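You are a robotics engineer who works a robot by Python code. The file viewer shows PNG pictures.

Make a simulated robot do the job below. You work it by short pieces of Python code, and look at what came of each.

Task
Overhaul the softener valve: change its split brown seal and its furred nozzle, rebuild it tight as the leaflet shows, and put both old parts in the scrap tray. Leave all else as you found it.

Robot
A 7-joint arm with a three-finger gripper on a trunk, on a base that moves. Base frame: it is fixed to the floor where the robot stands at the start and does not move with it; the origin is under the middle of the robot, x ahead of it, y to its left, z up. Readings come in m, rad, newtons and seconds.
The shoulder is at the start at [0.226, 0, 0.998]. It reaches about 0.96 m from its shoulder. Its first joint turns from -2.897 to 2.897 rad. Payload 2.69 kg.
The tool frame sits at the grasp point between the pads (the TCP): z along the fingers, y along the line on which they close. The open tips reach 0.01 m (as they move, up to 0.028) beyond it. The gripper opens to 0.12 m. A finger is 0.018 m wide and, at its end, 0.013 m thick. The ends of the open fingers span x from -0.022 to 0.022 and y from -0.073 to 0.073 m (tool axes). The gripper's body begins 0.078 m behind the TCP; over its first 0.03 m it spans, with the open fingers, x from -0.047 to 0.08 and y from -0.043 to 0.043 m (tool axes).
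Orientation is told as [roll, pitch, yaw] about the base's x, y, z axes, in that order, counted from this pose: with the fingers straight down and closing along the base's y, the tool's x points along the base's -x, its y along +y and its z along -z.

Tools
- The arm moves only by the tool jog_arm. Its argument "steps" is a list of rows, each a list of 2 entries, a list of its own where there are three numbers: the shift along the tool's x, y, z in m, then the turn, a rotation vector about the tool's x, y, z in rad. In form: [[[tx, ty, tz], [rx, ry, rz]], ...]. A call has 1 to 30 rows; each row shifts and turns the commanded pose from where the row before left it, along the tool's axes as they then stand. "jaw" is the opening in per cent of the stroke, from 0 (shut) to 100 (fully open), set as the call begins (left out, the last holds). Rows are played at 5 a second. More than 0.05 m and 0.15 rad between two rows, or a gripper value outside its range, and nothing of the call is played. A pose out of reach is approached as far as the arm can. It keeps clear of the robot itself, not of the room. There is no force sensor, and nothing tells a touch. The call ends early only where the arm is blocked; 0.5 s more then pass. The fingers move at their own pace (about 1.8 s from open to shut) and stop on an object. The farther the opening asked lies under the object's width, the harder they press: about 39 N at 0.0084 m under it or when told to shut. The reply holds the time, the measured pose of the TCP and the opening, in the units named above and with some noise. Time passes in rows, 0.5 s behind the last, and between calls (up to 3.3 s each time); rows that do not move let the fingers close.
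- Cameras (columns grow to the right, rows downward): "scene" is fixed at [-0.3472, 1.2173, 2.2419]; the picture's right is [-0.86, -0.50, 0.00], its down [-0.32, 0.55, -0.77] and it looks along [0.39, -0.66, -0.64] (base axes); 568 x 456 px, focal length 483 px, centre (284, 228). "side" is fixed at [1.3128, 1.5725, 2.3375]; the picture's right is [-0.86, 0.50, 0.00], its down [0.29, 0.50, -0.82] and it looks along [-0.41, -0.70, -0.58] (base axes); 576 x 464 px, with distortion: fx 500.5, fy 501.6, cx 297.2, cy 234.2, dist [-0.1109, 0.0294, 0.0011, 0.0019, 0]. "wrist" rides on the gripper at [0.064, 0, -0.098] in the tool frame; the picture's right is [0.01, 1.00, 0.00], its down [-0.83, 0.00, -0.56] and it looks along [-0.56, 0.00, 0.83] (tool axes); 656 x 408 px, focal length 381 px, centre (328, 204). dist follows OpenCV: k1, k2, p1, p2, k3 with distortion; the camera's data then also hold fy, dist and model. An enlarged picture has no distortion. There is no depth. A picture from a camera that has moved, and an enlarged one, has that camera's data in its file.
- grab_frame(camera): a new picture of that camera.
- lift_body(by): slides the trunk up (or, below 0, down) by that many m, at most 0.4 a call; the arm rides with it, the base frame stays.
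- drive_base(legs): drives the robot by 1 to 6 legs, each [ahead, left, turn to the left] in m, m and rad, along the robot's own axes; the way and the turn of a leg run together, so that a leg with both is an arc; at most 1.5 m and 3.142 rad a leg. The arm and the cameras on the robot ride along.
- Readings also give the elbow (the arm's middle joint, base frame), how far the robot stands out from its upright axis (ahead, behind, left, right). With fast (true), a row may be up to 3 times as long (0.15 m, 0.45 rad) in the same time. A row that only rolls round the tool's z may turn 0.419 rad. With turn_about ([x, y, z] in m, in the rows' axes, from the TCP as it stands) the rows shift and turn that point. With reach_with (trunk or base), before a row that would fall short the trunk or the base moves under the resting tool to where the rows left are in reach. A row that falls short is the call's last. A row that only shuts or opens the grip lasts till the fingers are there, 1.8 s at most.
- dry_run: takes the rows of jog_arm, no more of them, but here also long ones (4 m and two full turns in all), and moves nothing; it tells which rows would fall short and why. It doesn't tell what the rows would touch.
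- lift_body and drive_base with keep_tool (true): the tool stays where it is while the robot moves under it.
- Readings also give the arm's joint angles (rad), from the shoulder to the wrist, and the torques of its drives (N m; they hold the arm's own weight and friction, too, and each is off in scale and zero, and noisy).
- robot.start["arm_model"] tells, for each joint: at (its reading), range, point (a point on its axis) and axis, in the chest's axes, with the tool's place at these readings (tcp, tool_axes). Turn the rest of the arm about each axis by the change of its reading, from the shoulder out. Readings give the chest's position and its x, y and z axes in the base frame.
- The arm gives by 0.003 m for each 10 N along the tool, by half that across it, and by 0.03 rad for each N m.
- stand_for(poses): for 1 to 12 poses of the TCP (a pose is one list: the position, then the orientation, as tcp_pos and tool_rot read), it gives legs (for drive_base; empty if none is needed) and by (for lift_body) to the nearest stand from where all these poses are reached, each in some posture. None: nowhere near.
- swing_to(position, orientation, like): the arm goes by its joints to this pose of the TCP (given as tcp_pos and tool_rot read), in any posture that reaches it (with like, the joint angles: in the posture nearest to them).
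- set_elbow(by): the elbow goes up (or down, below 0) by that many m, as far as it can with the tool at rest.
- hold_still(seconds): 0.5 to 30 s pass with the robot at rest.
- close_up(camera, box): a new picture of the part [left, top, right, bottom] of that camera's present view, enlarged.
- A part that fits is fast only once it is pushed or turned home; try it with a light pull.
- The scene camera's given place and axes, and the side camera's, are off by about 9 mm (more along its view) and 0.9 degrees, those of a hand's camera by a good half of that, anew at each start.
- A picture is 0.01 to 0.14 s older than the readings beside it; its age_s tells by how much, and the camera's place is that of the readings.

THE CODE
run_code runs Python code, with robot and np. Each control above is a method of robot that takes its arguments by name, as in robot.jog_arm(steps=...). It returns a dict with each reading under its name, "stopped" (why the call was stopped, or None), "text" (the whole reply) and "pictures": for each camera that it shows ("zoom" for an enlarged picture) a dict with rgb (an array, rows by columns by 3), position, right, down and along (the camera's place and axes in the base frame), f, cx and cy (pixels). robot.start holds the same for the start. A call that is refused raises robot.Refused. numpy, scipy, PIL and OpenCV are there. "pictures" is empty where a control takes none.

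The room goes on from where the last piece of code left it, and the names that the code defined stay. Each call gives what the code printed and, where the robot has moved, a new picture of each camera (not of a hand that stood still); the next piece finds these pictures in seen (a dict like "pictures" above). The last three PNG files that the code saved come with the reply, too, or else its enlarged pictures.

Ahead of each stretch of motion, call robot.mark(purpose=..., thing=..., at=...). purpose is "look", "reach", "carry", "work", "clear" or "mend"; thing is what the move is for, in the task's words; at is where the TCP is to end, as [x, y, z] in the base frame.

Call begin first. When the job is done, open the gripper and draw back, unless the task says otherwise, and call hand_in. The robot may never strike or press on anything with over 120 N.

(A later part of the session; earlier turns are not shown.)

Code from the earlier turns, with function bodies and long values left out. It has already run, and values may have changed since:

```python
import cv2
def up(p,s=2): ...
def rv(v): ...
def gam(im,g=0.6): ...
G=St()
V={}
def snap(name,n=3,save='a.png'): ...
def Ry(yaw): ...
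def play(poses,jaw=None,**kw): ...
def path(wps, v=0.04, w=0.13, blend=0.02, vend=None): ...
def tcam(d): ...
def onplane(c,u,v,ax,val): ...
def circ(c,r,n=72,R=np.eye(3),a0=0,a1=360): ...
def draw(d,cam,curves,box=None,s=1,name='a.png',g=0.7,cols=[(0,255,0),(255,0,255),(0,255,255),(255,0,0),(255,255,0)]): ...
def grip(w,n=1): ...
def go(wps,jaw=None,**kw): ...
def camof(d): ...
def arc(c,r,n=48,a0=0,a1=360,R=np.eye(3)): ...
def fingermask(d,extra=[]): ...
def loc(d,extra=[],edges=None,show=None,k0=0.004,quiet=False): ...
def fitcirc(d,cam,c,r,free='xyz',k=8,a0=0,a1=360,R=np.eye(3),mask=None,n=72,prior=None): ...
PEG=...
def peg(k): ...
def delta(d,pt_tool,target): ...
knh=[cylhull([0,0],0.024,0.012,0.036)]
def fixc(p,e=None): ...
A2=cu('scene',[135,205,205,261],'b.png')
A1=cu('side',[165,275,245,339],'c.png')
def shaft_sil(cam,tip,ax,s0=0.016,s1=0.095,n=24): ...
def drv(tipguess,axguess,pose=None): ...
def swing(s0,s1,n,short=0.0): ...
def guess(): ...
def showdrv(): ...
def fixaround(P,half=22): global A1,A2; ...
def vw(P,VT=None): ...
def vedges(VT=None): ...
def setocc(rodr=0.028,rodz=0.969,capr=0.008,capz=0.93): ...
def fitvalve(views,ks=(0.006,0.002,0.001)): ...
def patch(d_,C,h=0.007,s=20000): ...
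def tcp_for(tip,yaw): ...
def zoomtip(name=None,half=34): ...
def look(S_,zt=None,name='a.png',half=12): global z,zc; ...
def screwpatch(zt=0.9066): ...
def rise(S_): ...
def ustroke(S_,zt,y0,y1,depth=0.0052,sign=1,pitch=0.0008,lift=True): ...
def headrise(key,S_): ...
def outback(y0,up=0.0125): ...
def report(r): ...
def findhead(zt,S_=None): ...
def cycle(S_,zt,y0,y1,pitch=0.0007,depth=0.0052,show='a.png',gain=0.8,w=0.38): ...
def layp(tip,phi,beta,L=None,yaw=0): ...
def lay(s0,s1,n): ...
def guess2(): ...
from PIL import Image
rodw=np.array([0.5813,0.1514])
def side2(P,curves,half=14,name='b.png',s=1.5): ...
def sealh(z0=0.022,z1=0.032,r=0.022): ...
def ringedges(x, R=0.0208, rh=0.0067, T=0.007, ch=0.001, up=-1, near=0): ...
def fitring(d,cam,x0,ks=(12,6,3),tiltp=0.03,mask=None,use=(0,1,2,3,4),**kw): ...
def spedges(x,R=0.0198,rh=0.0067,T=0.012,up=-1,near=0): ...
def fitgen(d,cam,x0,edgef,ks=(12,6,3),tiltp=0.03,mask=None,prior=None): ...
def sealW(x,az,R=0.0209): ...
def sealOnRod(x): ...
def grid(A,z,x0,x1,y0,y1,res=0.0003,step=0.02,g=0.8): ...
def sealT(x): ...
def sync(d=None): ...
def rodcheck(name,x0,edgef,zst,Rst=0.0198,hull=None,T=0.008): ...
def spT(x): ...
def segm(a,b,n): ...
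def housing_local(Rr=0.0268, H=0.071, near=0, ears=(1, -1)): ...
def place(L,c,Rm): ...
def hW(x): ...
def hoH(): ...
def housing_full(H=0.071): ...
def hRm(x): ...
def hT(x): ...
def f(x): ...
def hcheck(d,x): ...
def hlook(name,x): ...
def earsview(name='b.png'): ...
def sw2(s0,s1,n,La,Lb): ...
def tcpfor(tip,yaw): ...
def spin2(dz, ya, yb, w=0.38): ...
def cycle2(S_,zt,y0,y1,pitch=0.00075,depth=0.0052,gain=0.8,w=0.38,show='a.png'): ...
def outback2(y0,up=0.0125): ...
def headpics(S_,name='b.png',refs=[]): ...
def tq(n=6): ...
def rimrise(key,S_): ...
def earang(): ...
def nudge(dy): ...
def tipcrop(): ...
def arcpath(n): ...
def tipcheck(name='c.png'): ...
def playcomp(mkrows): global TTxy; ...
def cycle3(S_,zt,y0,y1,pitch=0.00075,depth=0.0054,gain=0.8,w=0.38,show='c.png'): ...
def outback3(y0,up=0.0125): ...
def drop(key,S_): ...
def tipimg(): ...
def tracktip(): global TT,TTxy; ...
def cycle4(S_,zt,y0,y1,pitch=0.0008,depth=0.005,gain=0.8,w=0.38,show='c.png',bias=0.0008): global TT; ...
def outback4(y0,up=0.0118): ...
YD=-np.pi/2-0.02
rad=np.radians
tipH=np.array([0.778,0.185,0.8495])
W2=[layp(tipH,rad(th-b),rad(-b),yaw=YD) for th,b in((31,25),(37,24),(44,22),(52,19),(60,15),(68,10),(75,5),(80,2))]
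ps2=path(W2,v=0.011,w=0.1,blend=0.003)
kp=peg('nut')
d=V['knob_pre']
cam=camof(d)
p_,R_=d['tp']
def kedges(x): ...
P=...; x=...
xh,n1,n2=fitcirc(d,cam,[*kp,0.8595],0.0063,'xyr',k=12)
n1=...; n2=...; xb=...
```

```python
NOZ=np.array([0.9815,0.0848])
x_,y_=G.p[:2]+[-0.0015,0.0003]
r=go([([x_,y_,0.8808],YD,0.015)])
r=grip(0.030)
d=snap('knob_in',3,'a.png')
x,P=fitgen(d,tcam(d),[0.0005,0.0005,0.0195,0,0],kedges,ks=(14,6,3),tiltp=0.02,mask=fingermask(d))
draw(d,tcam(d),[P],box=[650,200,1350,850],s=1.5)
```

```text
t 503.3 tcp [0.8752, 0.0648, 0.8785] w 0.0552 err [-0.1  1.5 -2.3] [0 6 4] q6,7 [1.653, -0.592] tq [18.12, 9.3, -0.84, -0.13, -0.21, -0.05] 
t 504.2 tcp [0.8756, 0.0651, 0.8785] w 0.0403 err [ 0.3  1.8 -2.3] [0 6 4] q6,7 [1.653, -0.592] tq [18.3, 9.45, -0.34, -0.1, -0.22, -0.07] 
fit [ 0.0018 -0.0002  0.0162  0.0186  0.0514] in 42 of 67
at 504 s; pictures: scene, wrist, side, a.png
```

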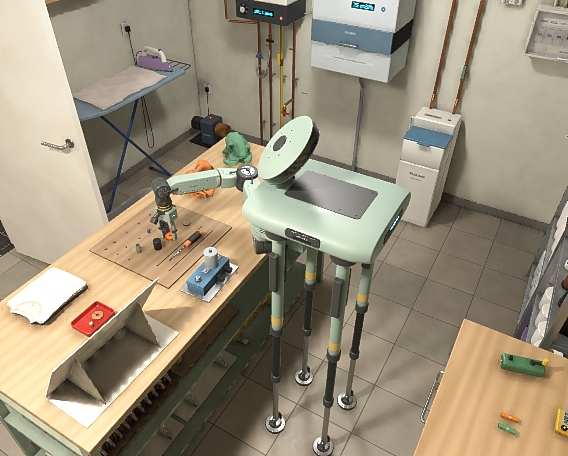

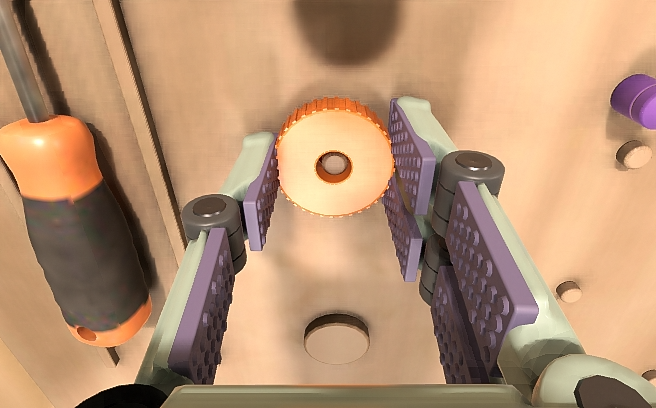

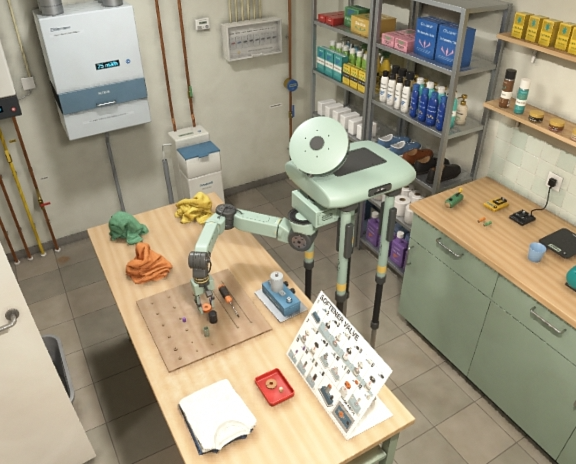

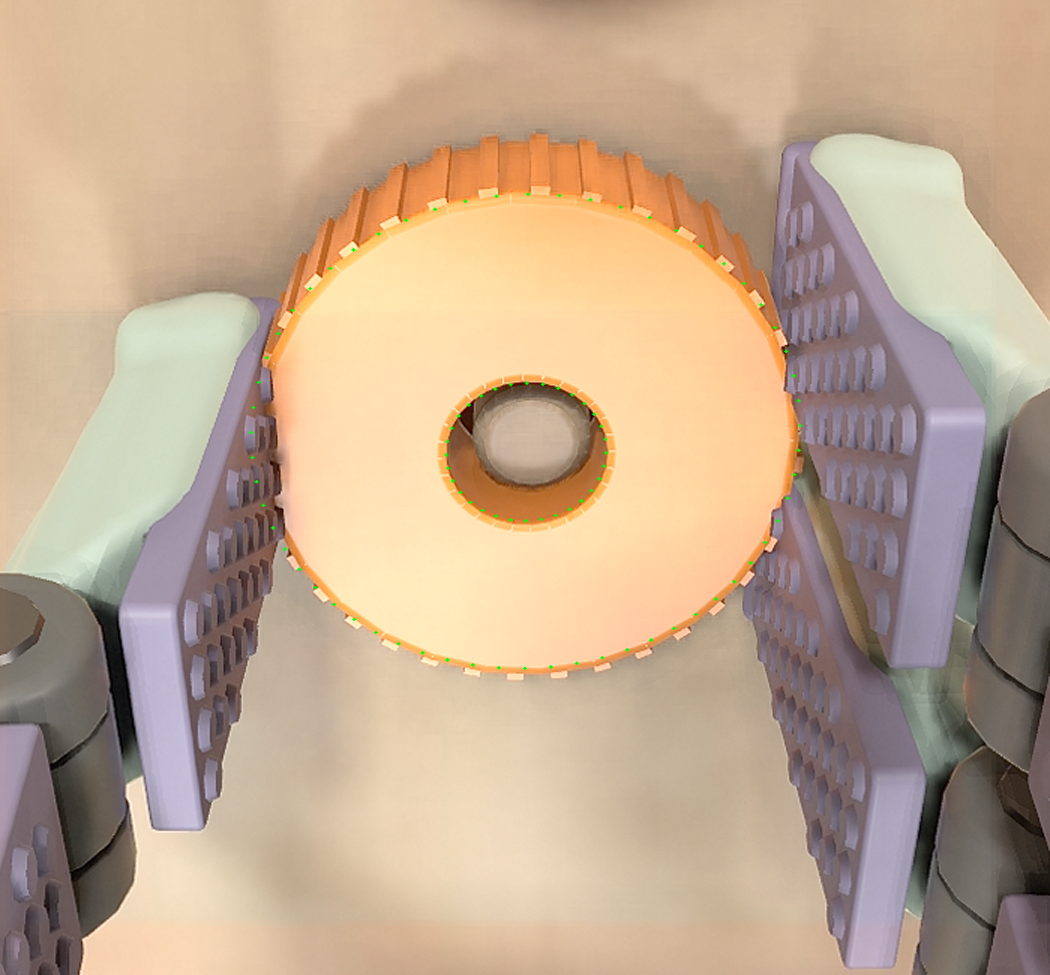

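```python
robot.mark(purpose='carry',thing='orange knob: onto the rod',at=[*rodw,1.0])
p0=G.p.copy()
r=go([(p0+[0,0,0.014],YD,0.014),(p0+[-0.01,0.003,0.045],YD),([0.72,0.11,1.02],YD),([0.62,0.14,1.036],YD),([rodw[0]-0.0005,rodw[1]-0.002,1.032],YD,0.025),([rodw[0]-0.0005,rodw[1]-0.002,1.022],YD,0.012)],blend=0.01)
G.busy.discard('nut')
d=snap('knob_rod',3,'b.png')
print(knh[0].min(0),knh[0].max(0),G.occ if not isinstance(G.occ,list) else len(G.occ))
side2([*rodw,0.985],[],half=12,name='c.png')
```

```text
t 507.2 tcp [0.5821, 0.1509, 1.0212] w 0.0403 err [ 1.3  1.5 -0.8] [0 7 4] q6,7 [1.651, 0.108] tq [9.99, 4.77, -5.36, -0.17, -0.2, -0.06] 
[-0.024 -0.024  0.012] [0.024 0.024 0.036] 3
at 507 s; pictures: scene, wrist, side, b.png, c.png
```

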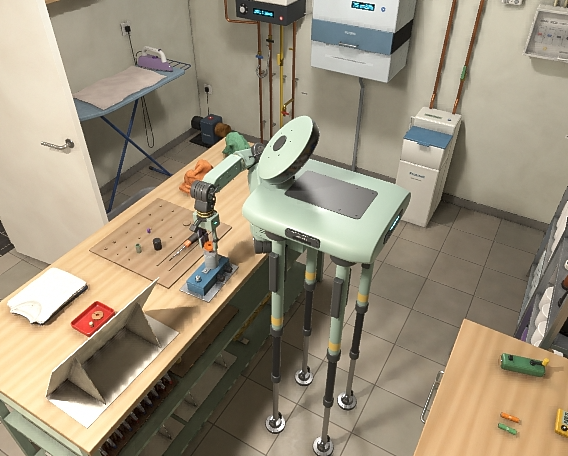

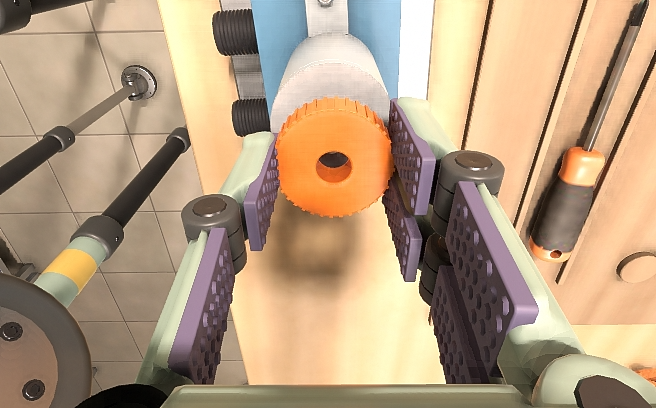

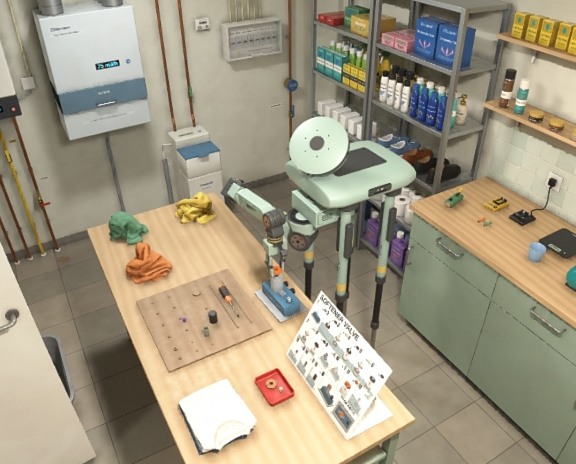

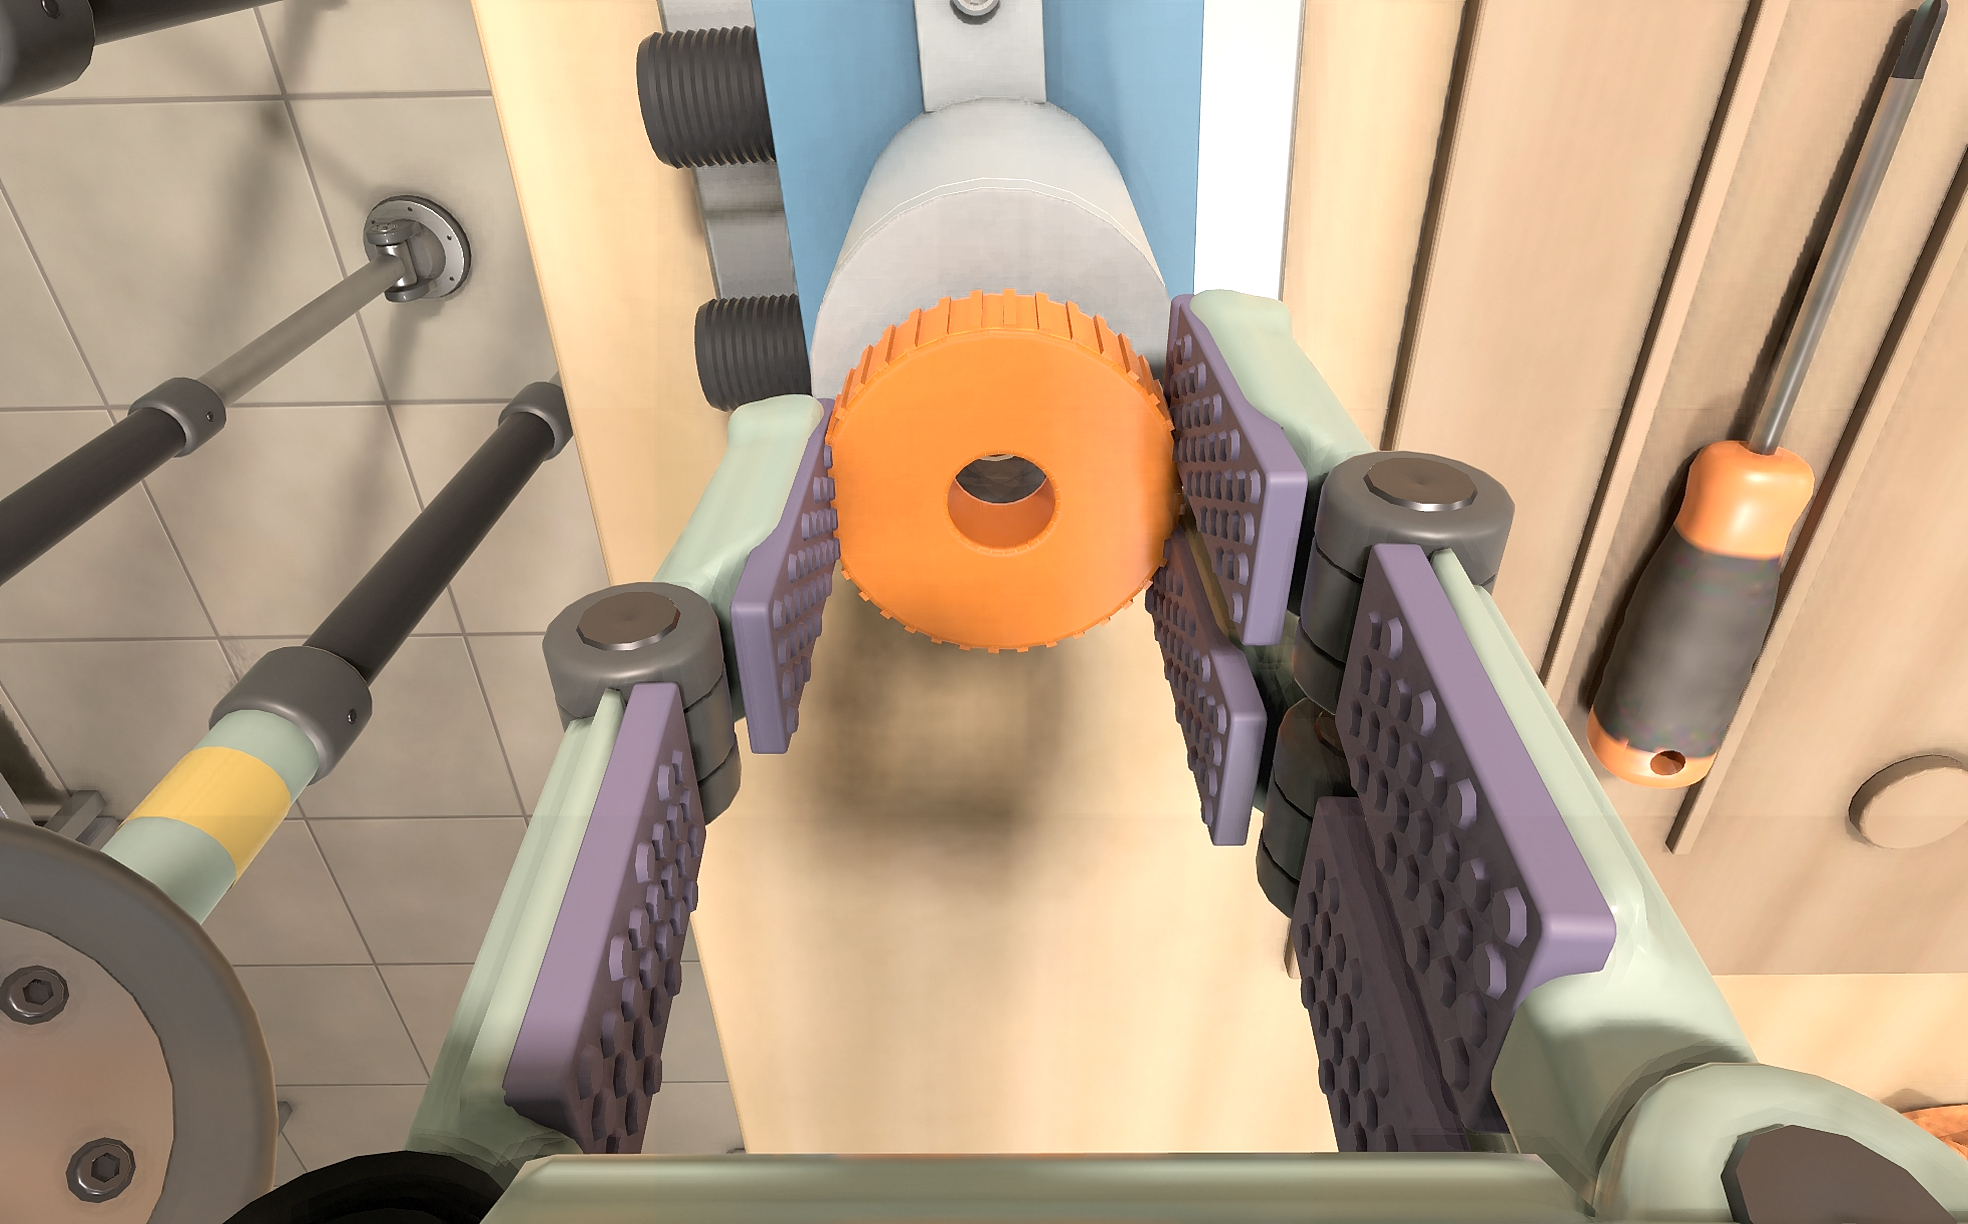

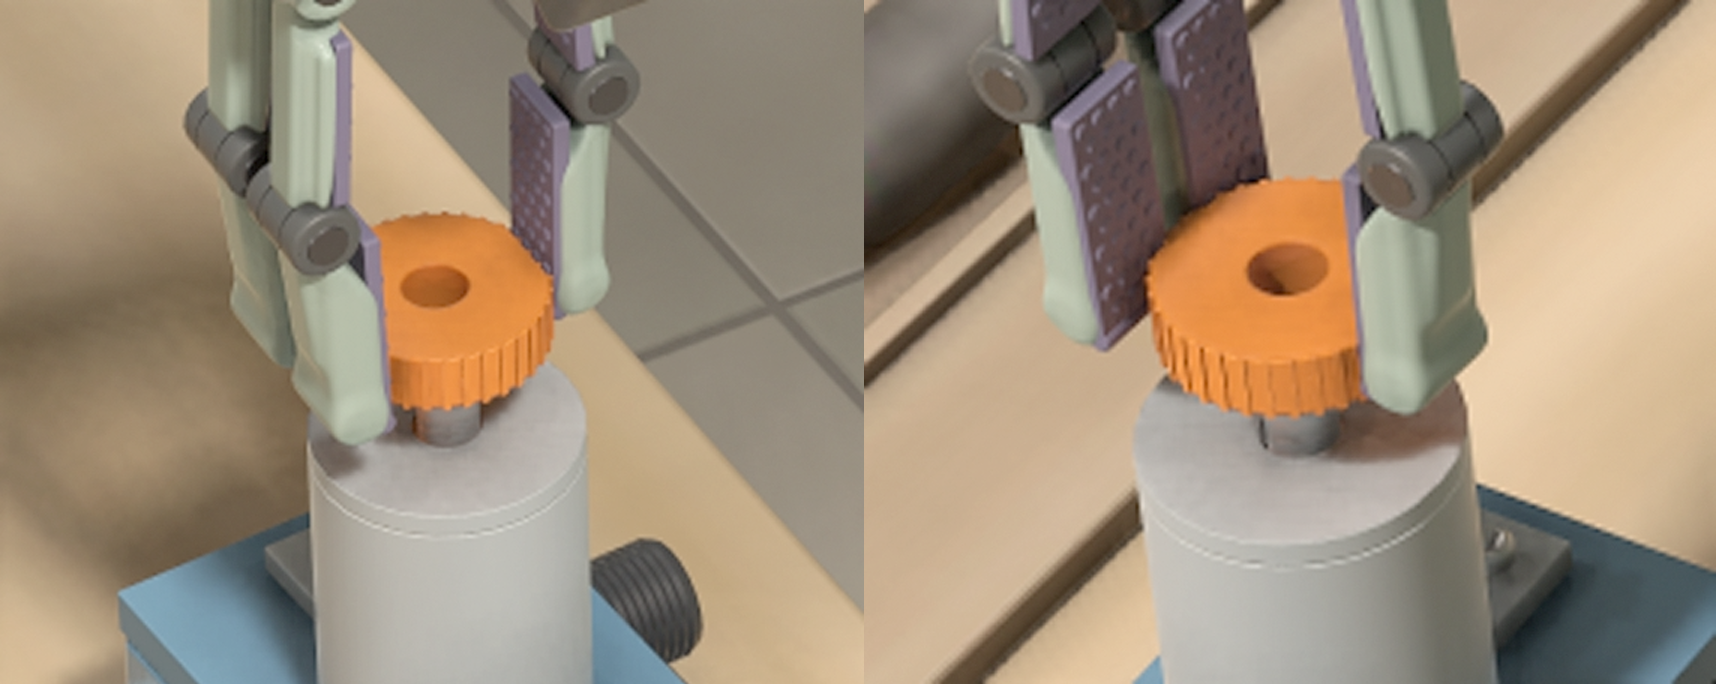

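```python
d=V['knob_rod'];setocc();loc(d,knh,k0=0.002);p_,R_=d['tp'];cam=d['cam'];fm=fingermask(d)
def kedges(x):
    R=rv([x[3],x[4],0]);c=np.array(x[:3])
    return [arc(c,0.0063,32,R=R),arc(c+R[:,2]*0.013,0.0063,16,125,235,R=R),arc(c,0.022,30,125,235,R=R),arc(c+R[:,2]*0.013,0.022,30,-50,50,R=R)]
x,P=fitgen(d,tcam(d),[0.0010,0.0002,0.0185,0,0],kedges,ks=(10,5,3),tiltp=0.01)
xh,n1,n2=fitcirc(d,cam,[*rodw,0.9675],0.027,'xy',k=5,a0=20,a1=160,mask=fingermask(d,knh));print('housing top',xh,n1,n2)
Rk=rv([x[3],x[4],0]);kb=x[:3]+Rk[:,2]*0.013
e=delta(d,kb,[*rodw,0.982])
draw(d,cam,[P@R_.T+p_,circ(xh[:3],0.027,60),circ([*rodw,0.982],0.005,24),circ([*rodw,0.981],0.006,24)],box=[760,120,1250,700],s=2,name='a.png')
kt=p_+R_@x[:3]
side2([*rodw,0.985],[circ(kt,0.0063,24),circ([*rodw,0.9675],0.006,24),circ([*rodw,0.9675],0.027,48)],half=12,name='c.png')
for A in(A1,A2):
    a,n1,n2=fitcirc(A,fixc(A),kt,0.0066,'xy',k=6);b,n3,n4=fitcirc(A,fixc(A),[*rodw,0.9675],0.027,'xy',k=5,a0=0,a1=180)
    print(a,n1,b,n3,np.round((b-a)[:2]*1000,1))
```

```text
loc [0.5819 0.1505 1.0209] -read [-0.2 -0.4 -0.3] -cmd [ 1.1  1.1 -1.1] tilt [-6.1 -1.1] n 41 in 35
fit [-0.0007  0.0002  0.0206  0.0079 -0.0377] in 47 of 108
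housing top [0.5813 0.1521 0.9675 0.027 ] 44 65
part [0.5818 0.1493 0.9873] need [-0.5  2.1 -5.3]
[0.5807 0.148  1.0003 0.0066] 72 [0.581  0.1512 0.9675 0.027 ] 69 [0.2 3.2]
[0.5824 0.1488 1.0003 0.0066] 68 [0.5817 0.1517 0.9675 0.027 ] 64 [-0.7  3. ]
at 507 s; pictures: a.png, c.png
```

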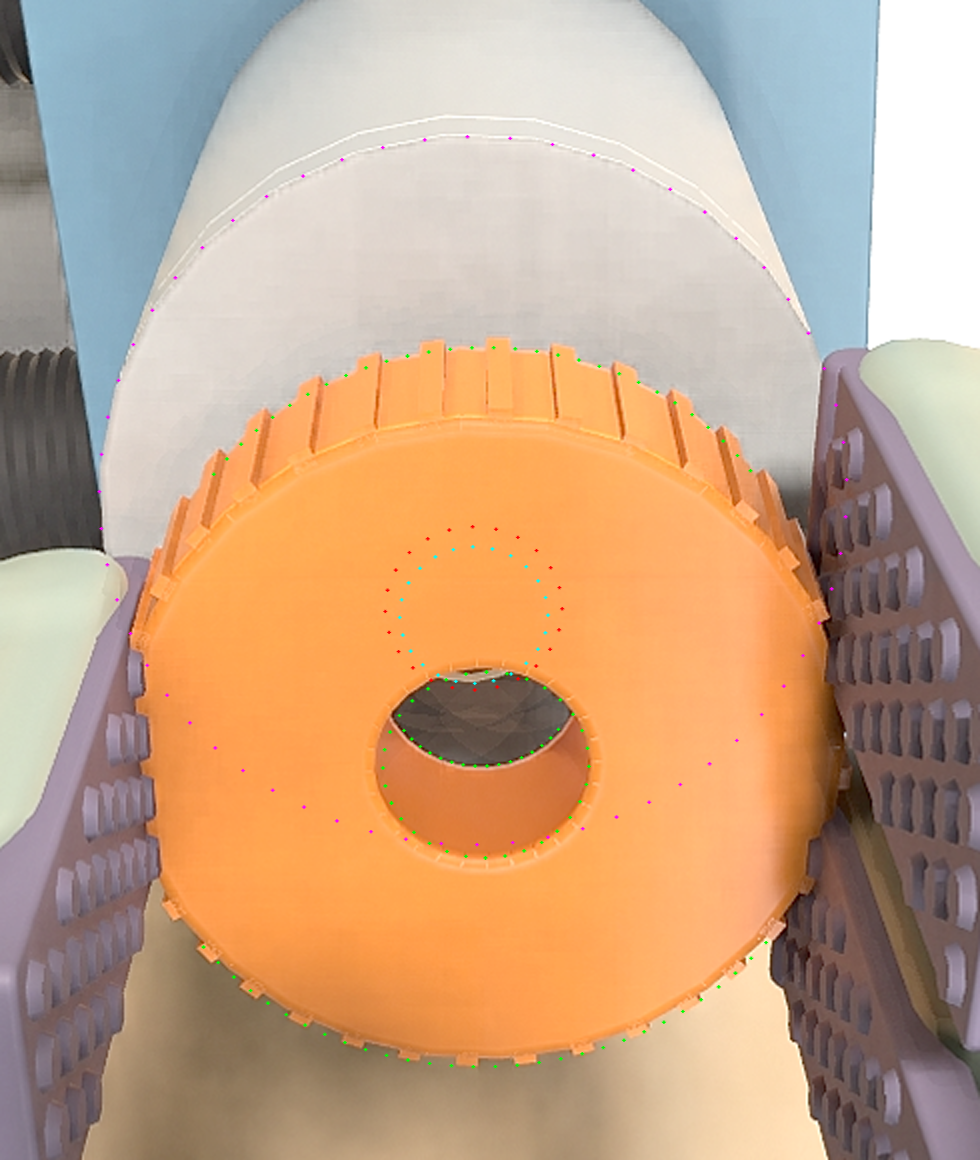

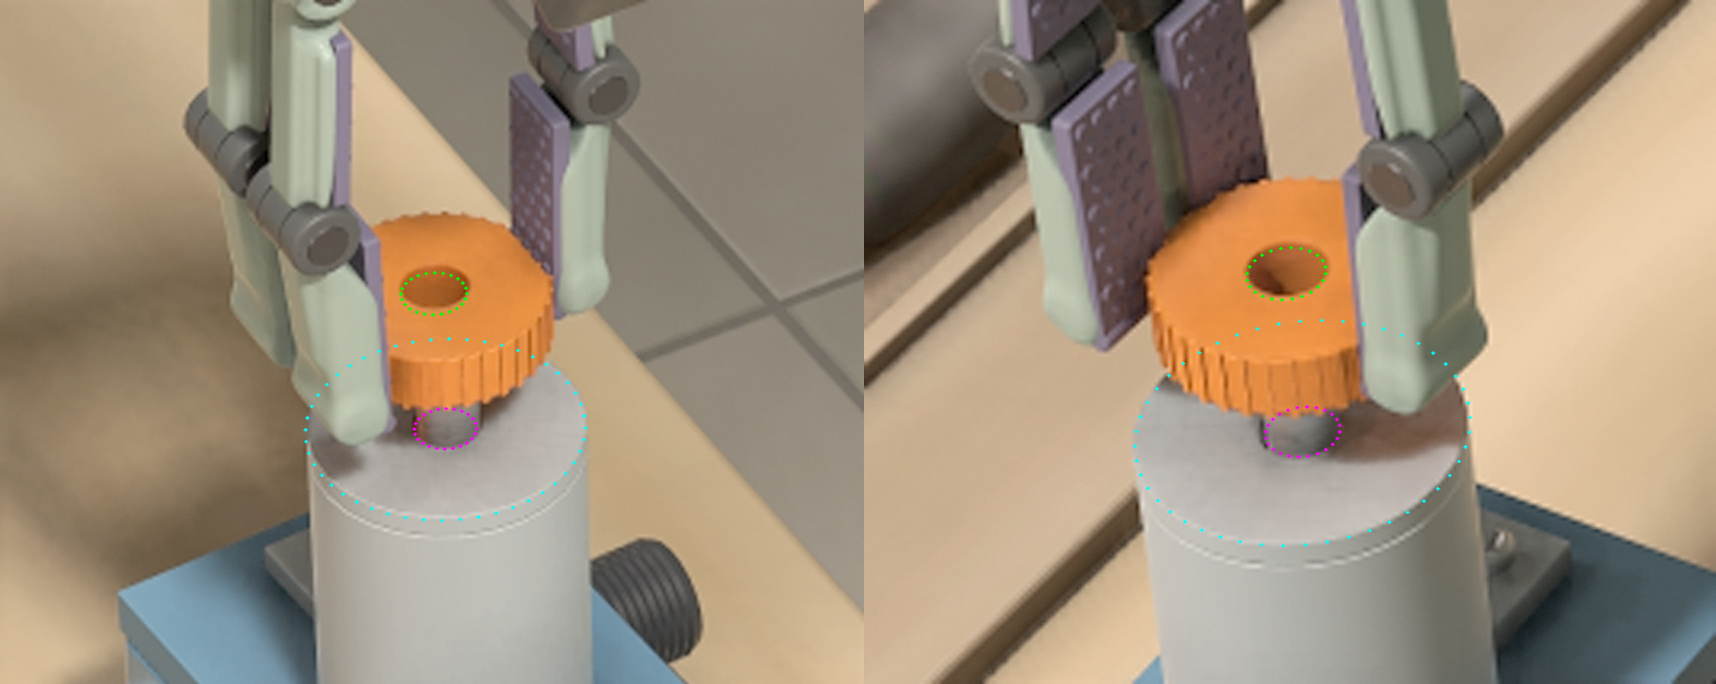

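```python
p0=G.p.copy()+[-0.0004,0.0021,0]
r=play([(p0+[0,0,-dz],G.R) for dz in(0.002,0.004,0.007,0.0105,0.013)])
d=snap('knob_rod2',3,None);loc(d,knh,k0=0.002);p_,R_=d['tp'];cam=d['cam']
x,P=fitgen(d,tcam(d),[0.0,0.0002,0.0195,0,0],kedges,ks=(10,5,3),tiltp=0.01)
draw(d,cam,[P@R_.T+p_,circ([*rodw,0.982],0.005,24)],box=[760,120,1250,700],s=1.6,name='a.png')
side2([*rodw,0.98],[],half=12,name='c.png')
```

```text
t 508.5 tcp [0.5825, 0.1506, 1.0087] w 0.0403 err [ 2.1 -0.9 -0.3] [1 7 4] q6,7 [1.648, 0.14] tq [10.93, 4.95, -4.84, -0.15, -0.08, -0.03] 
loc [0.5815 0.1507 1.0083] -read [-1.   0.1 -0.4] -cmd [ 1.1 -0.8 -0.7] tilt [-4.9 -0.4] n 41 in 35
fit [-0.0008  0.0002  0.021   0.0112 -0.0254] in 41 of 108
at 509 s; pictures: scene, wrist, side, a.png, c.png
```

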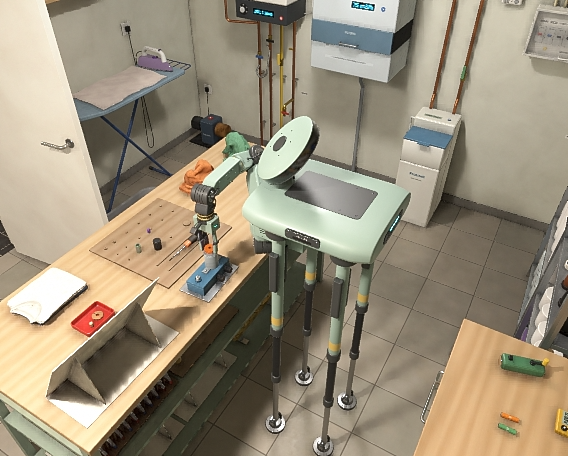

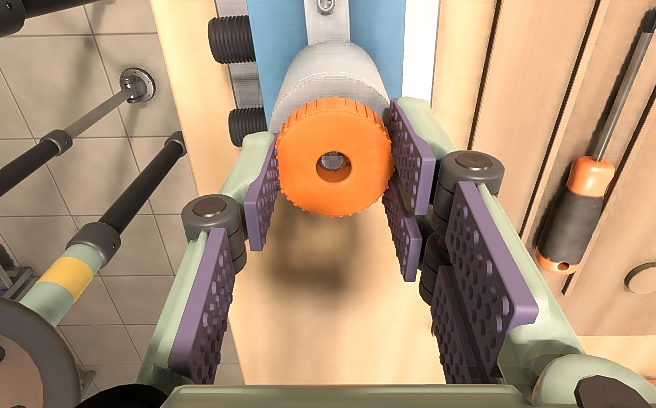

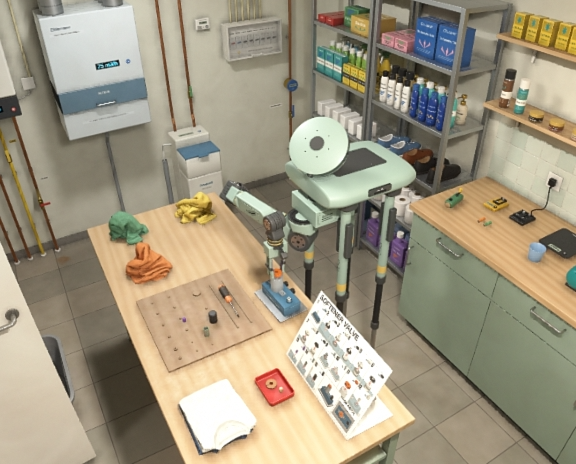

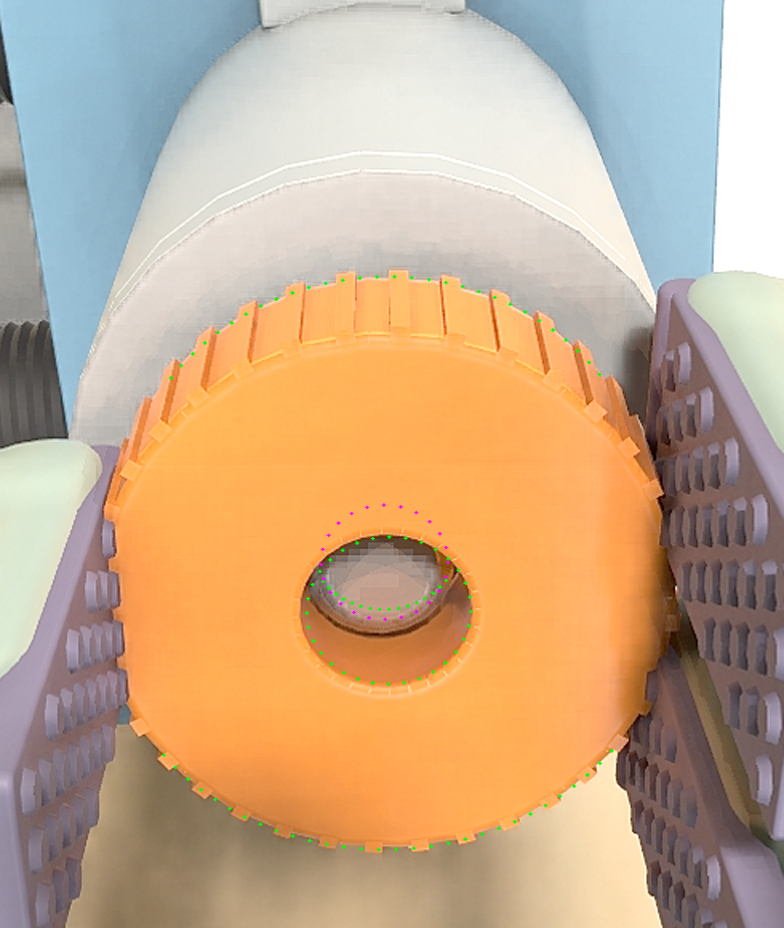

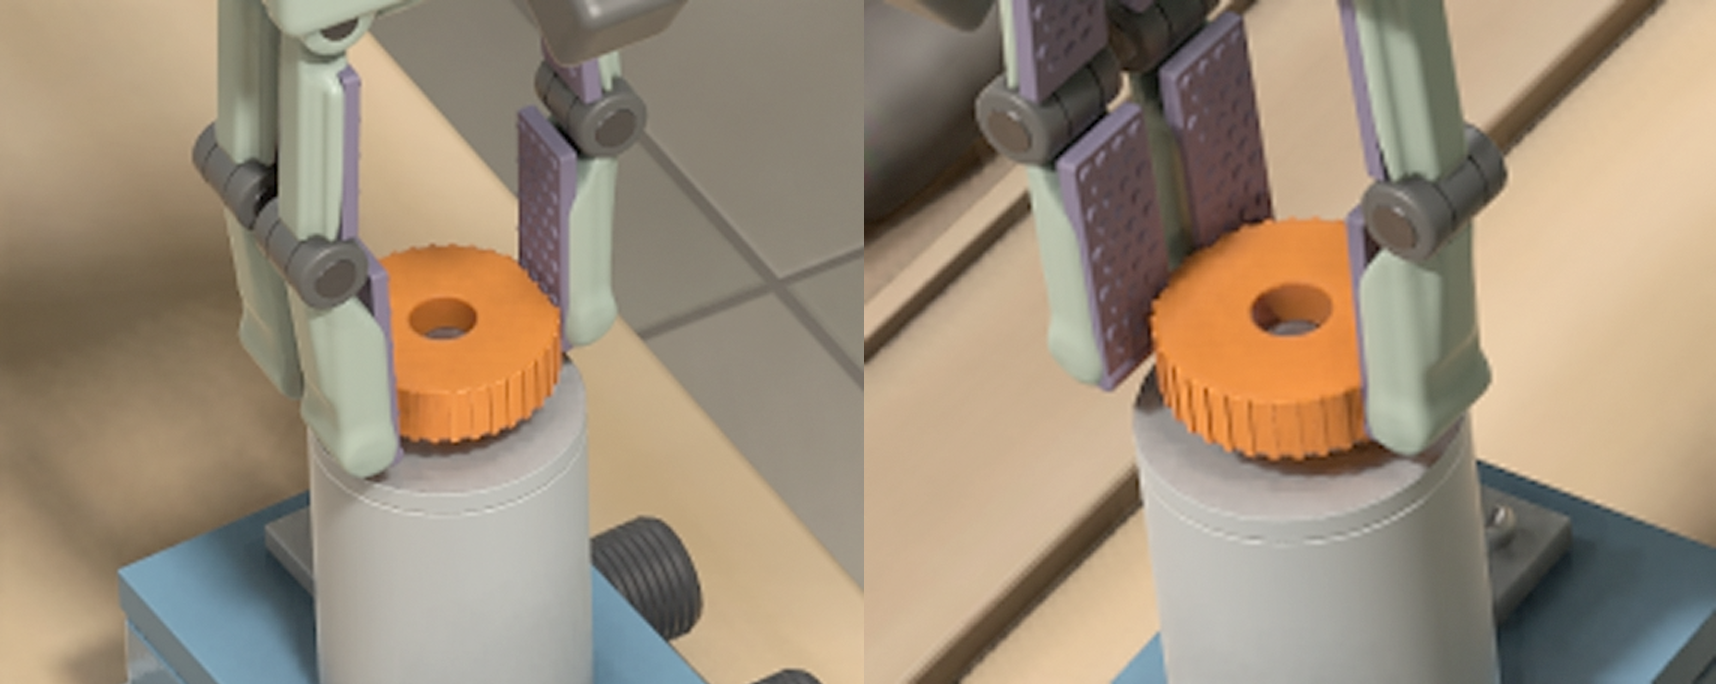

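```python
robot.mark(purpose='work',thing='orange knob: press home',at=[*rodw,1.0])
p0=G.p.copy()+[0,0.0005,0]
r=play([(p0+[0,0,-dz],G.R) for dz in(0.004,0.008,0.012,0.0155)])
print(r['joint torques'])
d=snap('knob_rod3',3,None);loc(d,knh,k0=0.002);p_,R_=d['tp'];cam=d['cam']
x,P=fitgen(d,tcam(d),[0.0,0.0002,0.0195,0,0],kedges,ks=(10,5,3),tiltp=0.01)
draw(d,cam,[P@R_.T+p_,circ([*rodw,0.982],0.005,24)],box=[760,120,1250,700],s=1.6,name='a.png')
side2([*rodw,0.98],[circ([*rodw,0.981],0.0063,24),circ([*rodw,0.9675],0.022,48)],half=12,name='c.png')
```

```text
t 509.5 tcp [0.5807, 0.1519, 0.9999] w 0.0403 err [ 0.3 -0.1  6.4] [0 7 4] q6,7 [1.63, 0.145] tq [9.72, 1.24, -0.27, -0.41, -0.75, 0.05] 
[-0.96, 9.72, 1.24, -0.27, -0.41, -0.75, 0.05]
loc [0.5809 0.1519 1.0001] -read [ 0.2 -0.   0.2] -cmd [ 0.5 -0.1  6.6] tilt [-6.1 -2. ] n 43 in 35
fit [-0.0001  0.0001  0.02    0.0069 -0.0053] in 49 of 104
at 510 s; pictures: scene, wrist, side, a.png, c.png
```

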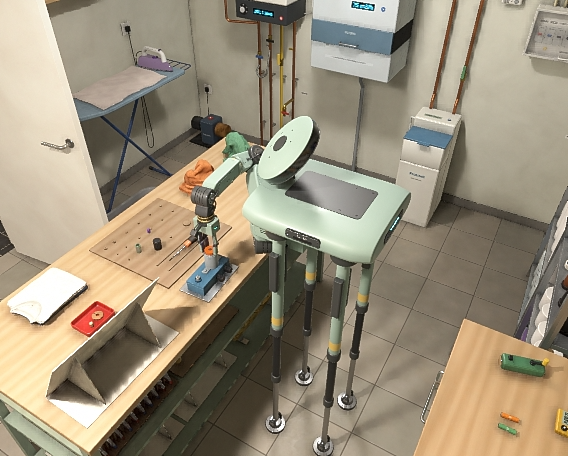

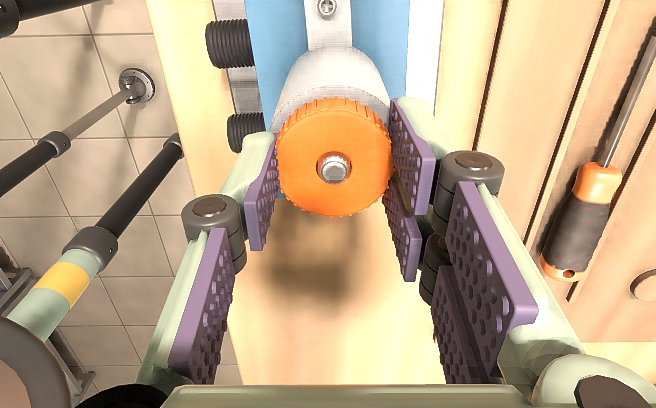

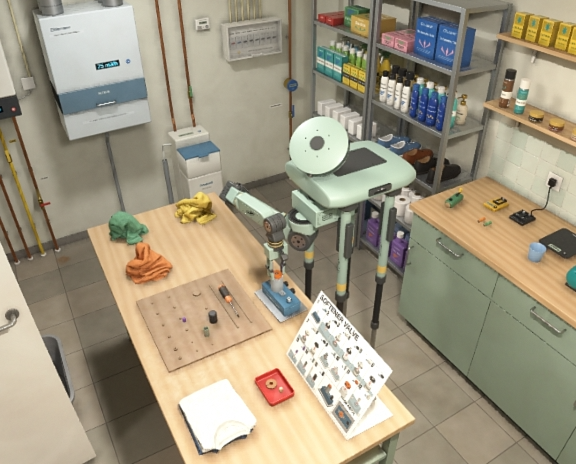

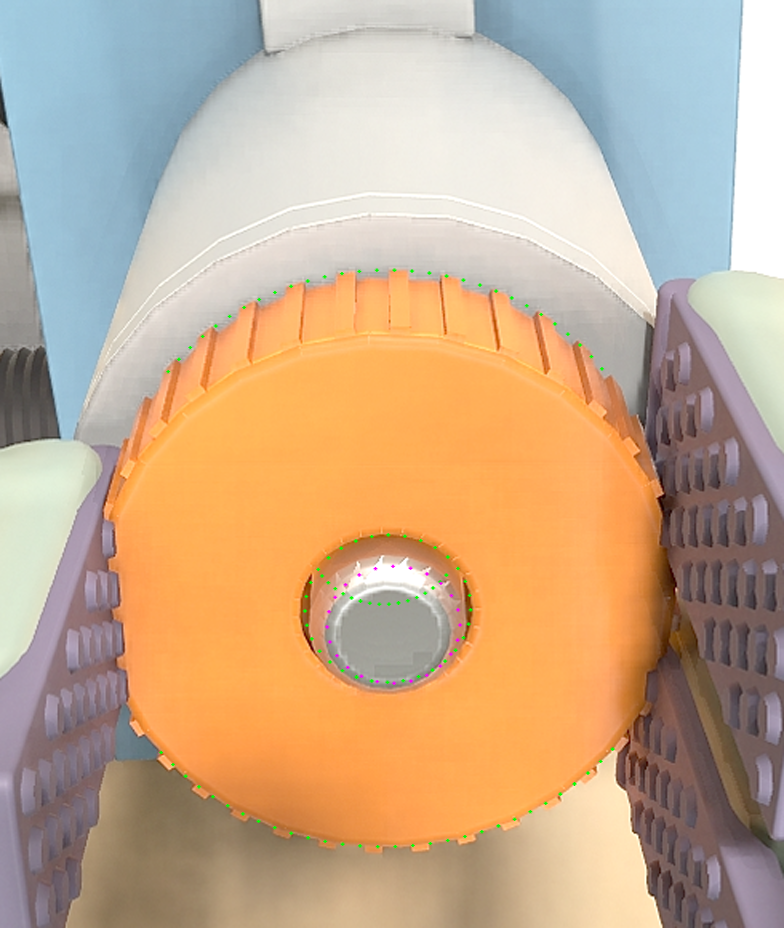

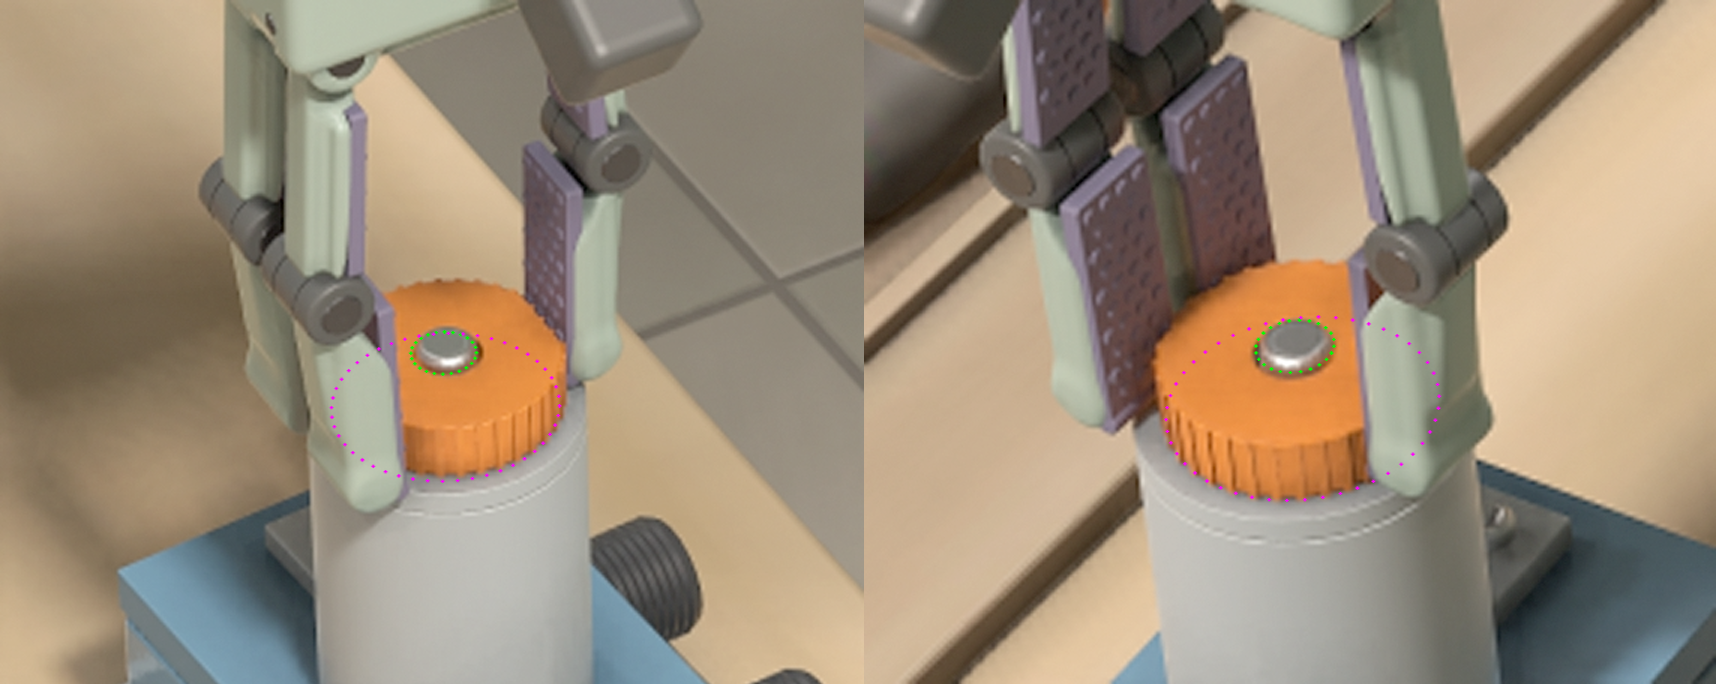

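```python
ims=[]
for k in ['k1','k2','k3','k4','k5','k6','knob_rod3']:
    d=V[k];print(k,d['read']['tcp_pos'],d['read']['tool_rot'],d['read']['gripper_width'],d['rgb'].shape)
    s=d['rgb'].shape[1]/1968
    im=gam(d['rgb'][int(150*s):int(700*s),int(780*s):int(1230*s)],0.8);ims.append(cv2.resize(im,(450,550),interpolation=cv2.INTER_CUBIC))
ims.append(ims[-1]*0)
Image.fromarray(np.vstack([np.hstack(ims[:4]),np.hstack(ims[4:])])).save('a.png')
```

```text
k1 [0.5789, 0.1519, 1.0458] [0.002, -0.004, -2.406] 0.0296 (1224, 1968, 3)
k2 [0.5795, 0.1506, 1.0005] [0.005, -0.003, 2.035] 0.0576 (816, 1312, 3)
k3 [0.581, 0.1526, 1.006] [-0.003, -0.01, 1.346] 0.0406 (1224, 1968, 3)
k4 [0.5793, 0.1507, 1.0017] [0.004, -0.002, 1.358] 0.0407 (1224, 1968, 3)
k5 [0.5797, 0.1511, 1.0078] [0.005, -0.004, 1.351] 0.0407 (1224, 1968, 3)
k6 [0.6008, 0.1443, 1.0558] [0.003, 0.001, 0.999] 0.0407 (1224, 1968, 3)
knob_rod3 [0.5807, 0.1519, 0.9999] [-0.007, 0.0, -1.587] 0.0403 (1224, 1968, 3)
at 510 s; pictures: a.png
```

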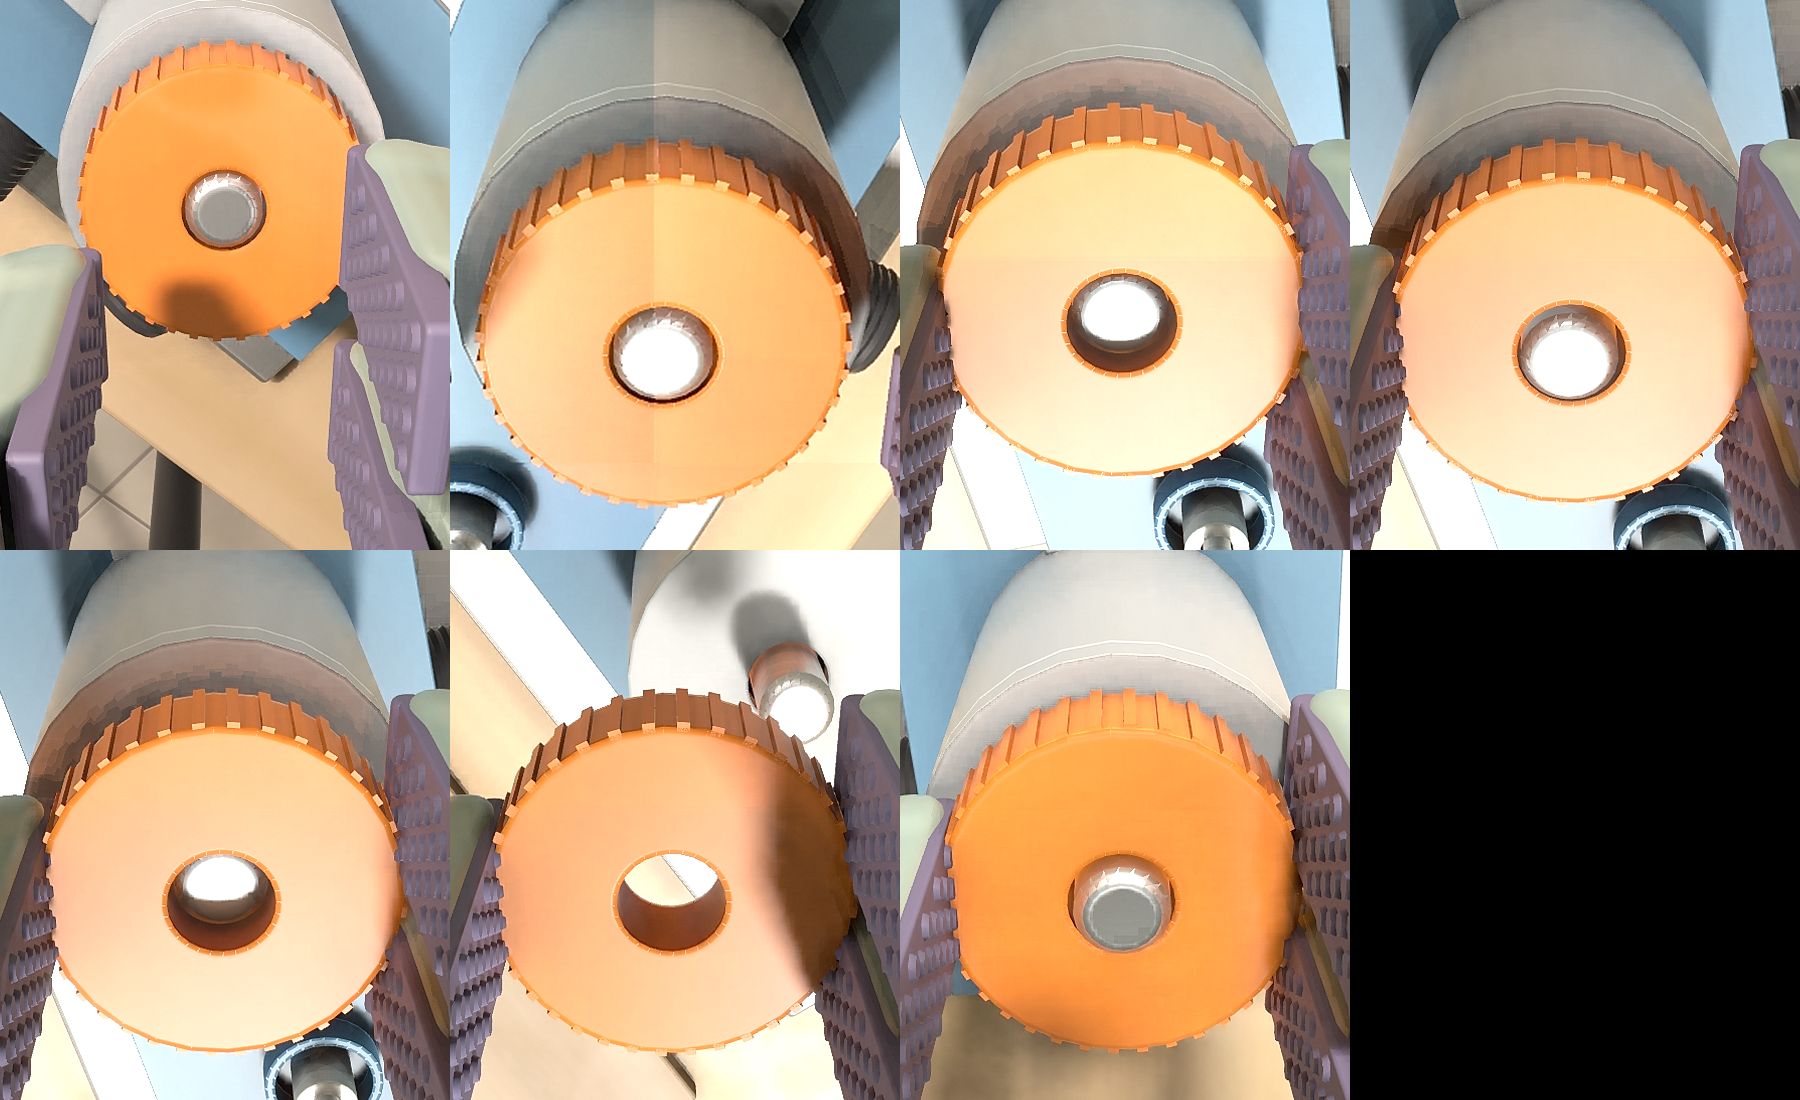

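```python
robot.mark(purpose='work',thing='orange knob: try with a light pull',at=[*rodw,1.002])
p0=G.p.copy()
r=play([(p0+[0,0,dz],G.R) for dz in(0.005,0.0085,0.010)])
print(r['joint torques'])
d=snap('knob_pull',3,None);loc(d,knh,k0=0.002)
Image.fromarray(np.hstack([cv2.resize(gam(V[k]['rgb'][150:700,780:1230],0.8),None,fx=1.6,fy=1.6,interpolation=cv2.INTER_CUBIC) for k in('knob_rod3','knob_pull')])).save('a.png')
side2([*rodw,0.98],[circ([*rodw,0.981],0.0063,24),circ([*rodw,0.9675],0.022,48)],half=12,name='c.png')
```

```text
t 510.3 tcp [0.5798, 0.1514, 1.0016] w 0.0403 err [-0.6 -0.6 -1.9] [0 7 4] q6,7 [1.635, 0.143] tq [10.34, 5.19, -5.61, -0.07, -0.27, -0.09] 
[-0.29, 10.34, 5.19, -5.61, -0.07, -0.27, -0.09]
loc [0.5809 0.1516 1.0012] -read [ 1.1  0.2 -0.4] -cmd [ 0.5 -0.4 -2.3] tilt [-5.  -0.9] n 43 in 36
at 510 s; pictures: scene, wrist, side, a.png, c.png
```

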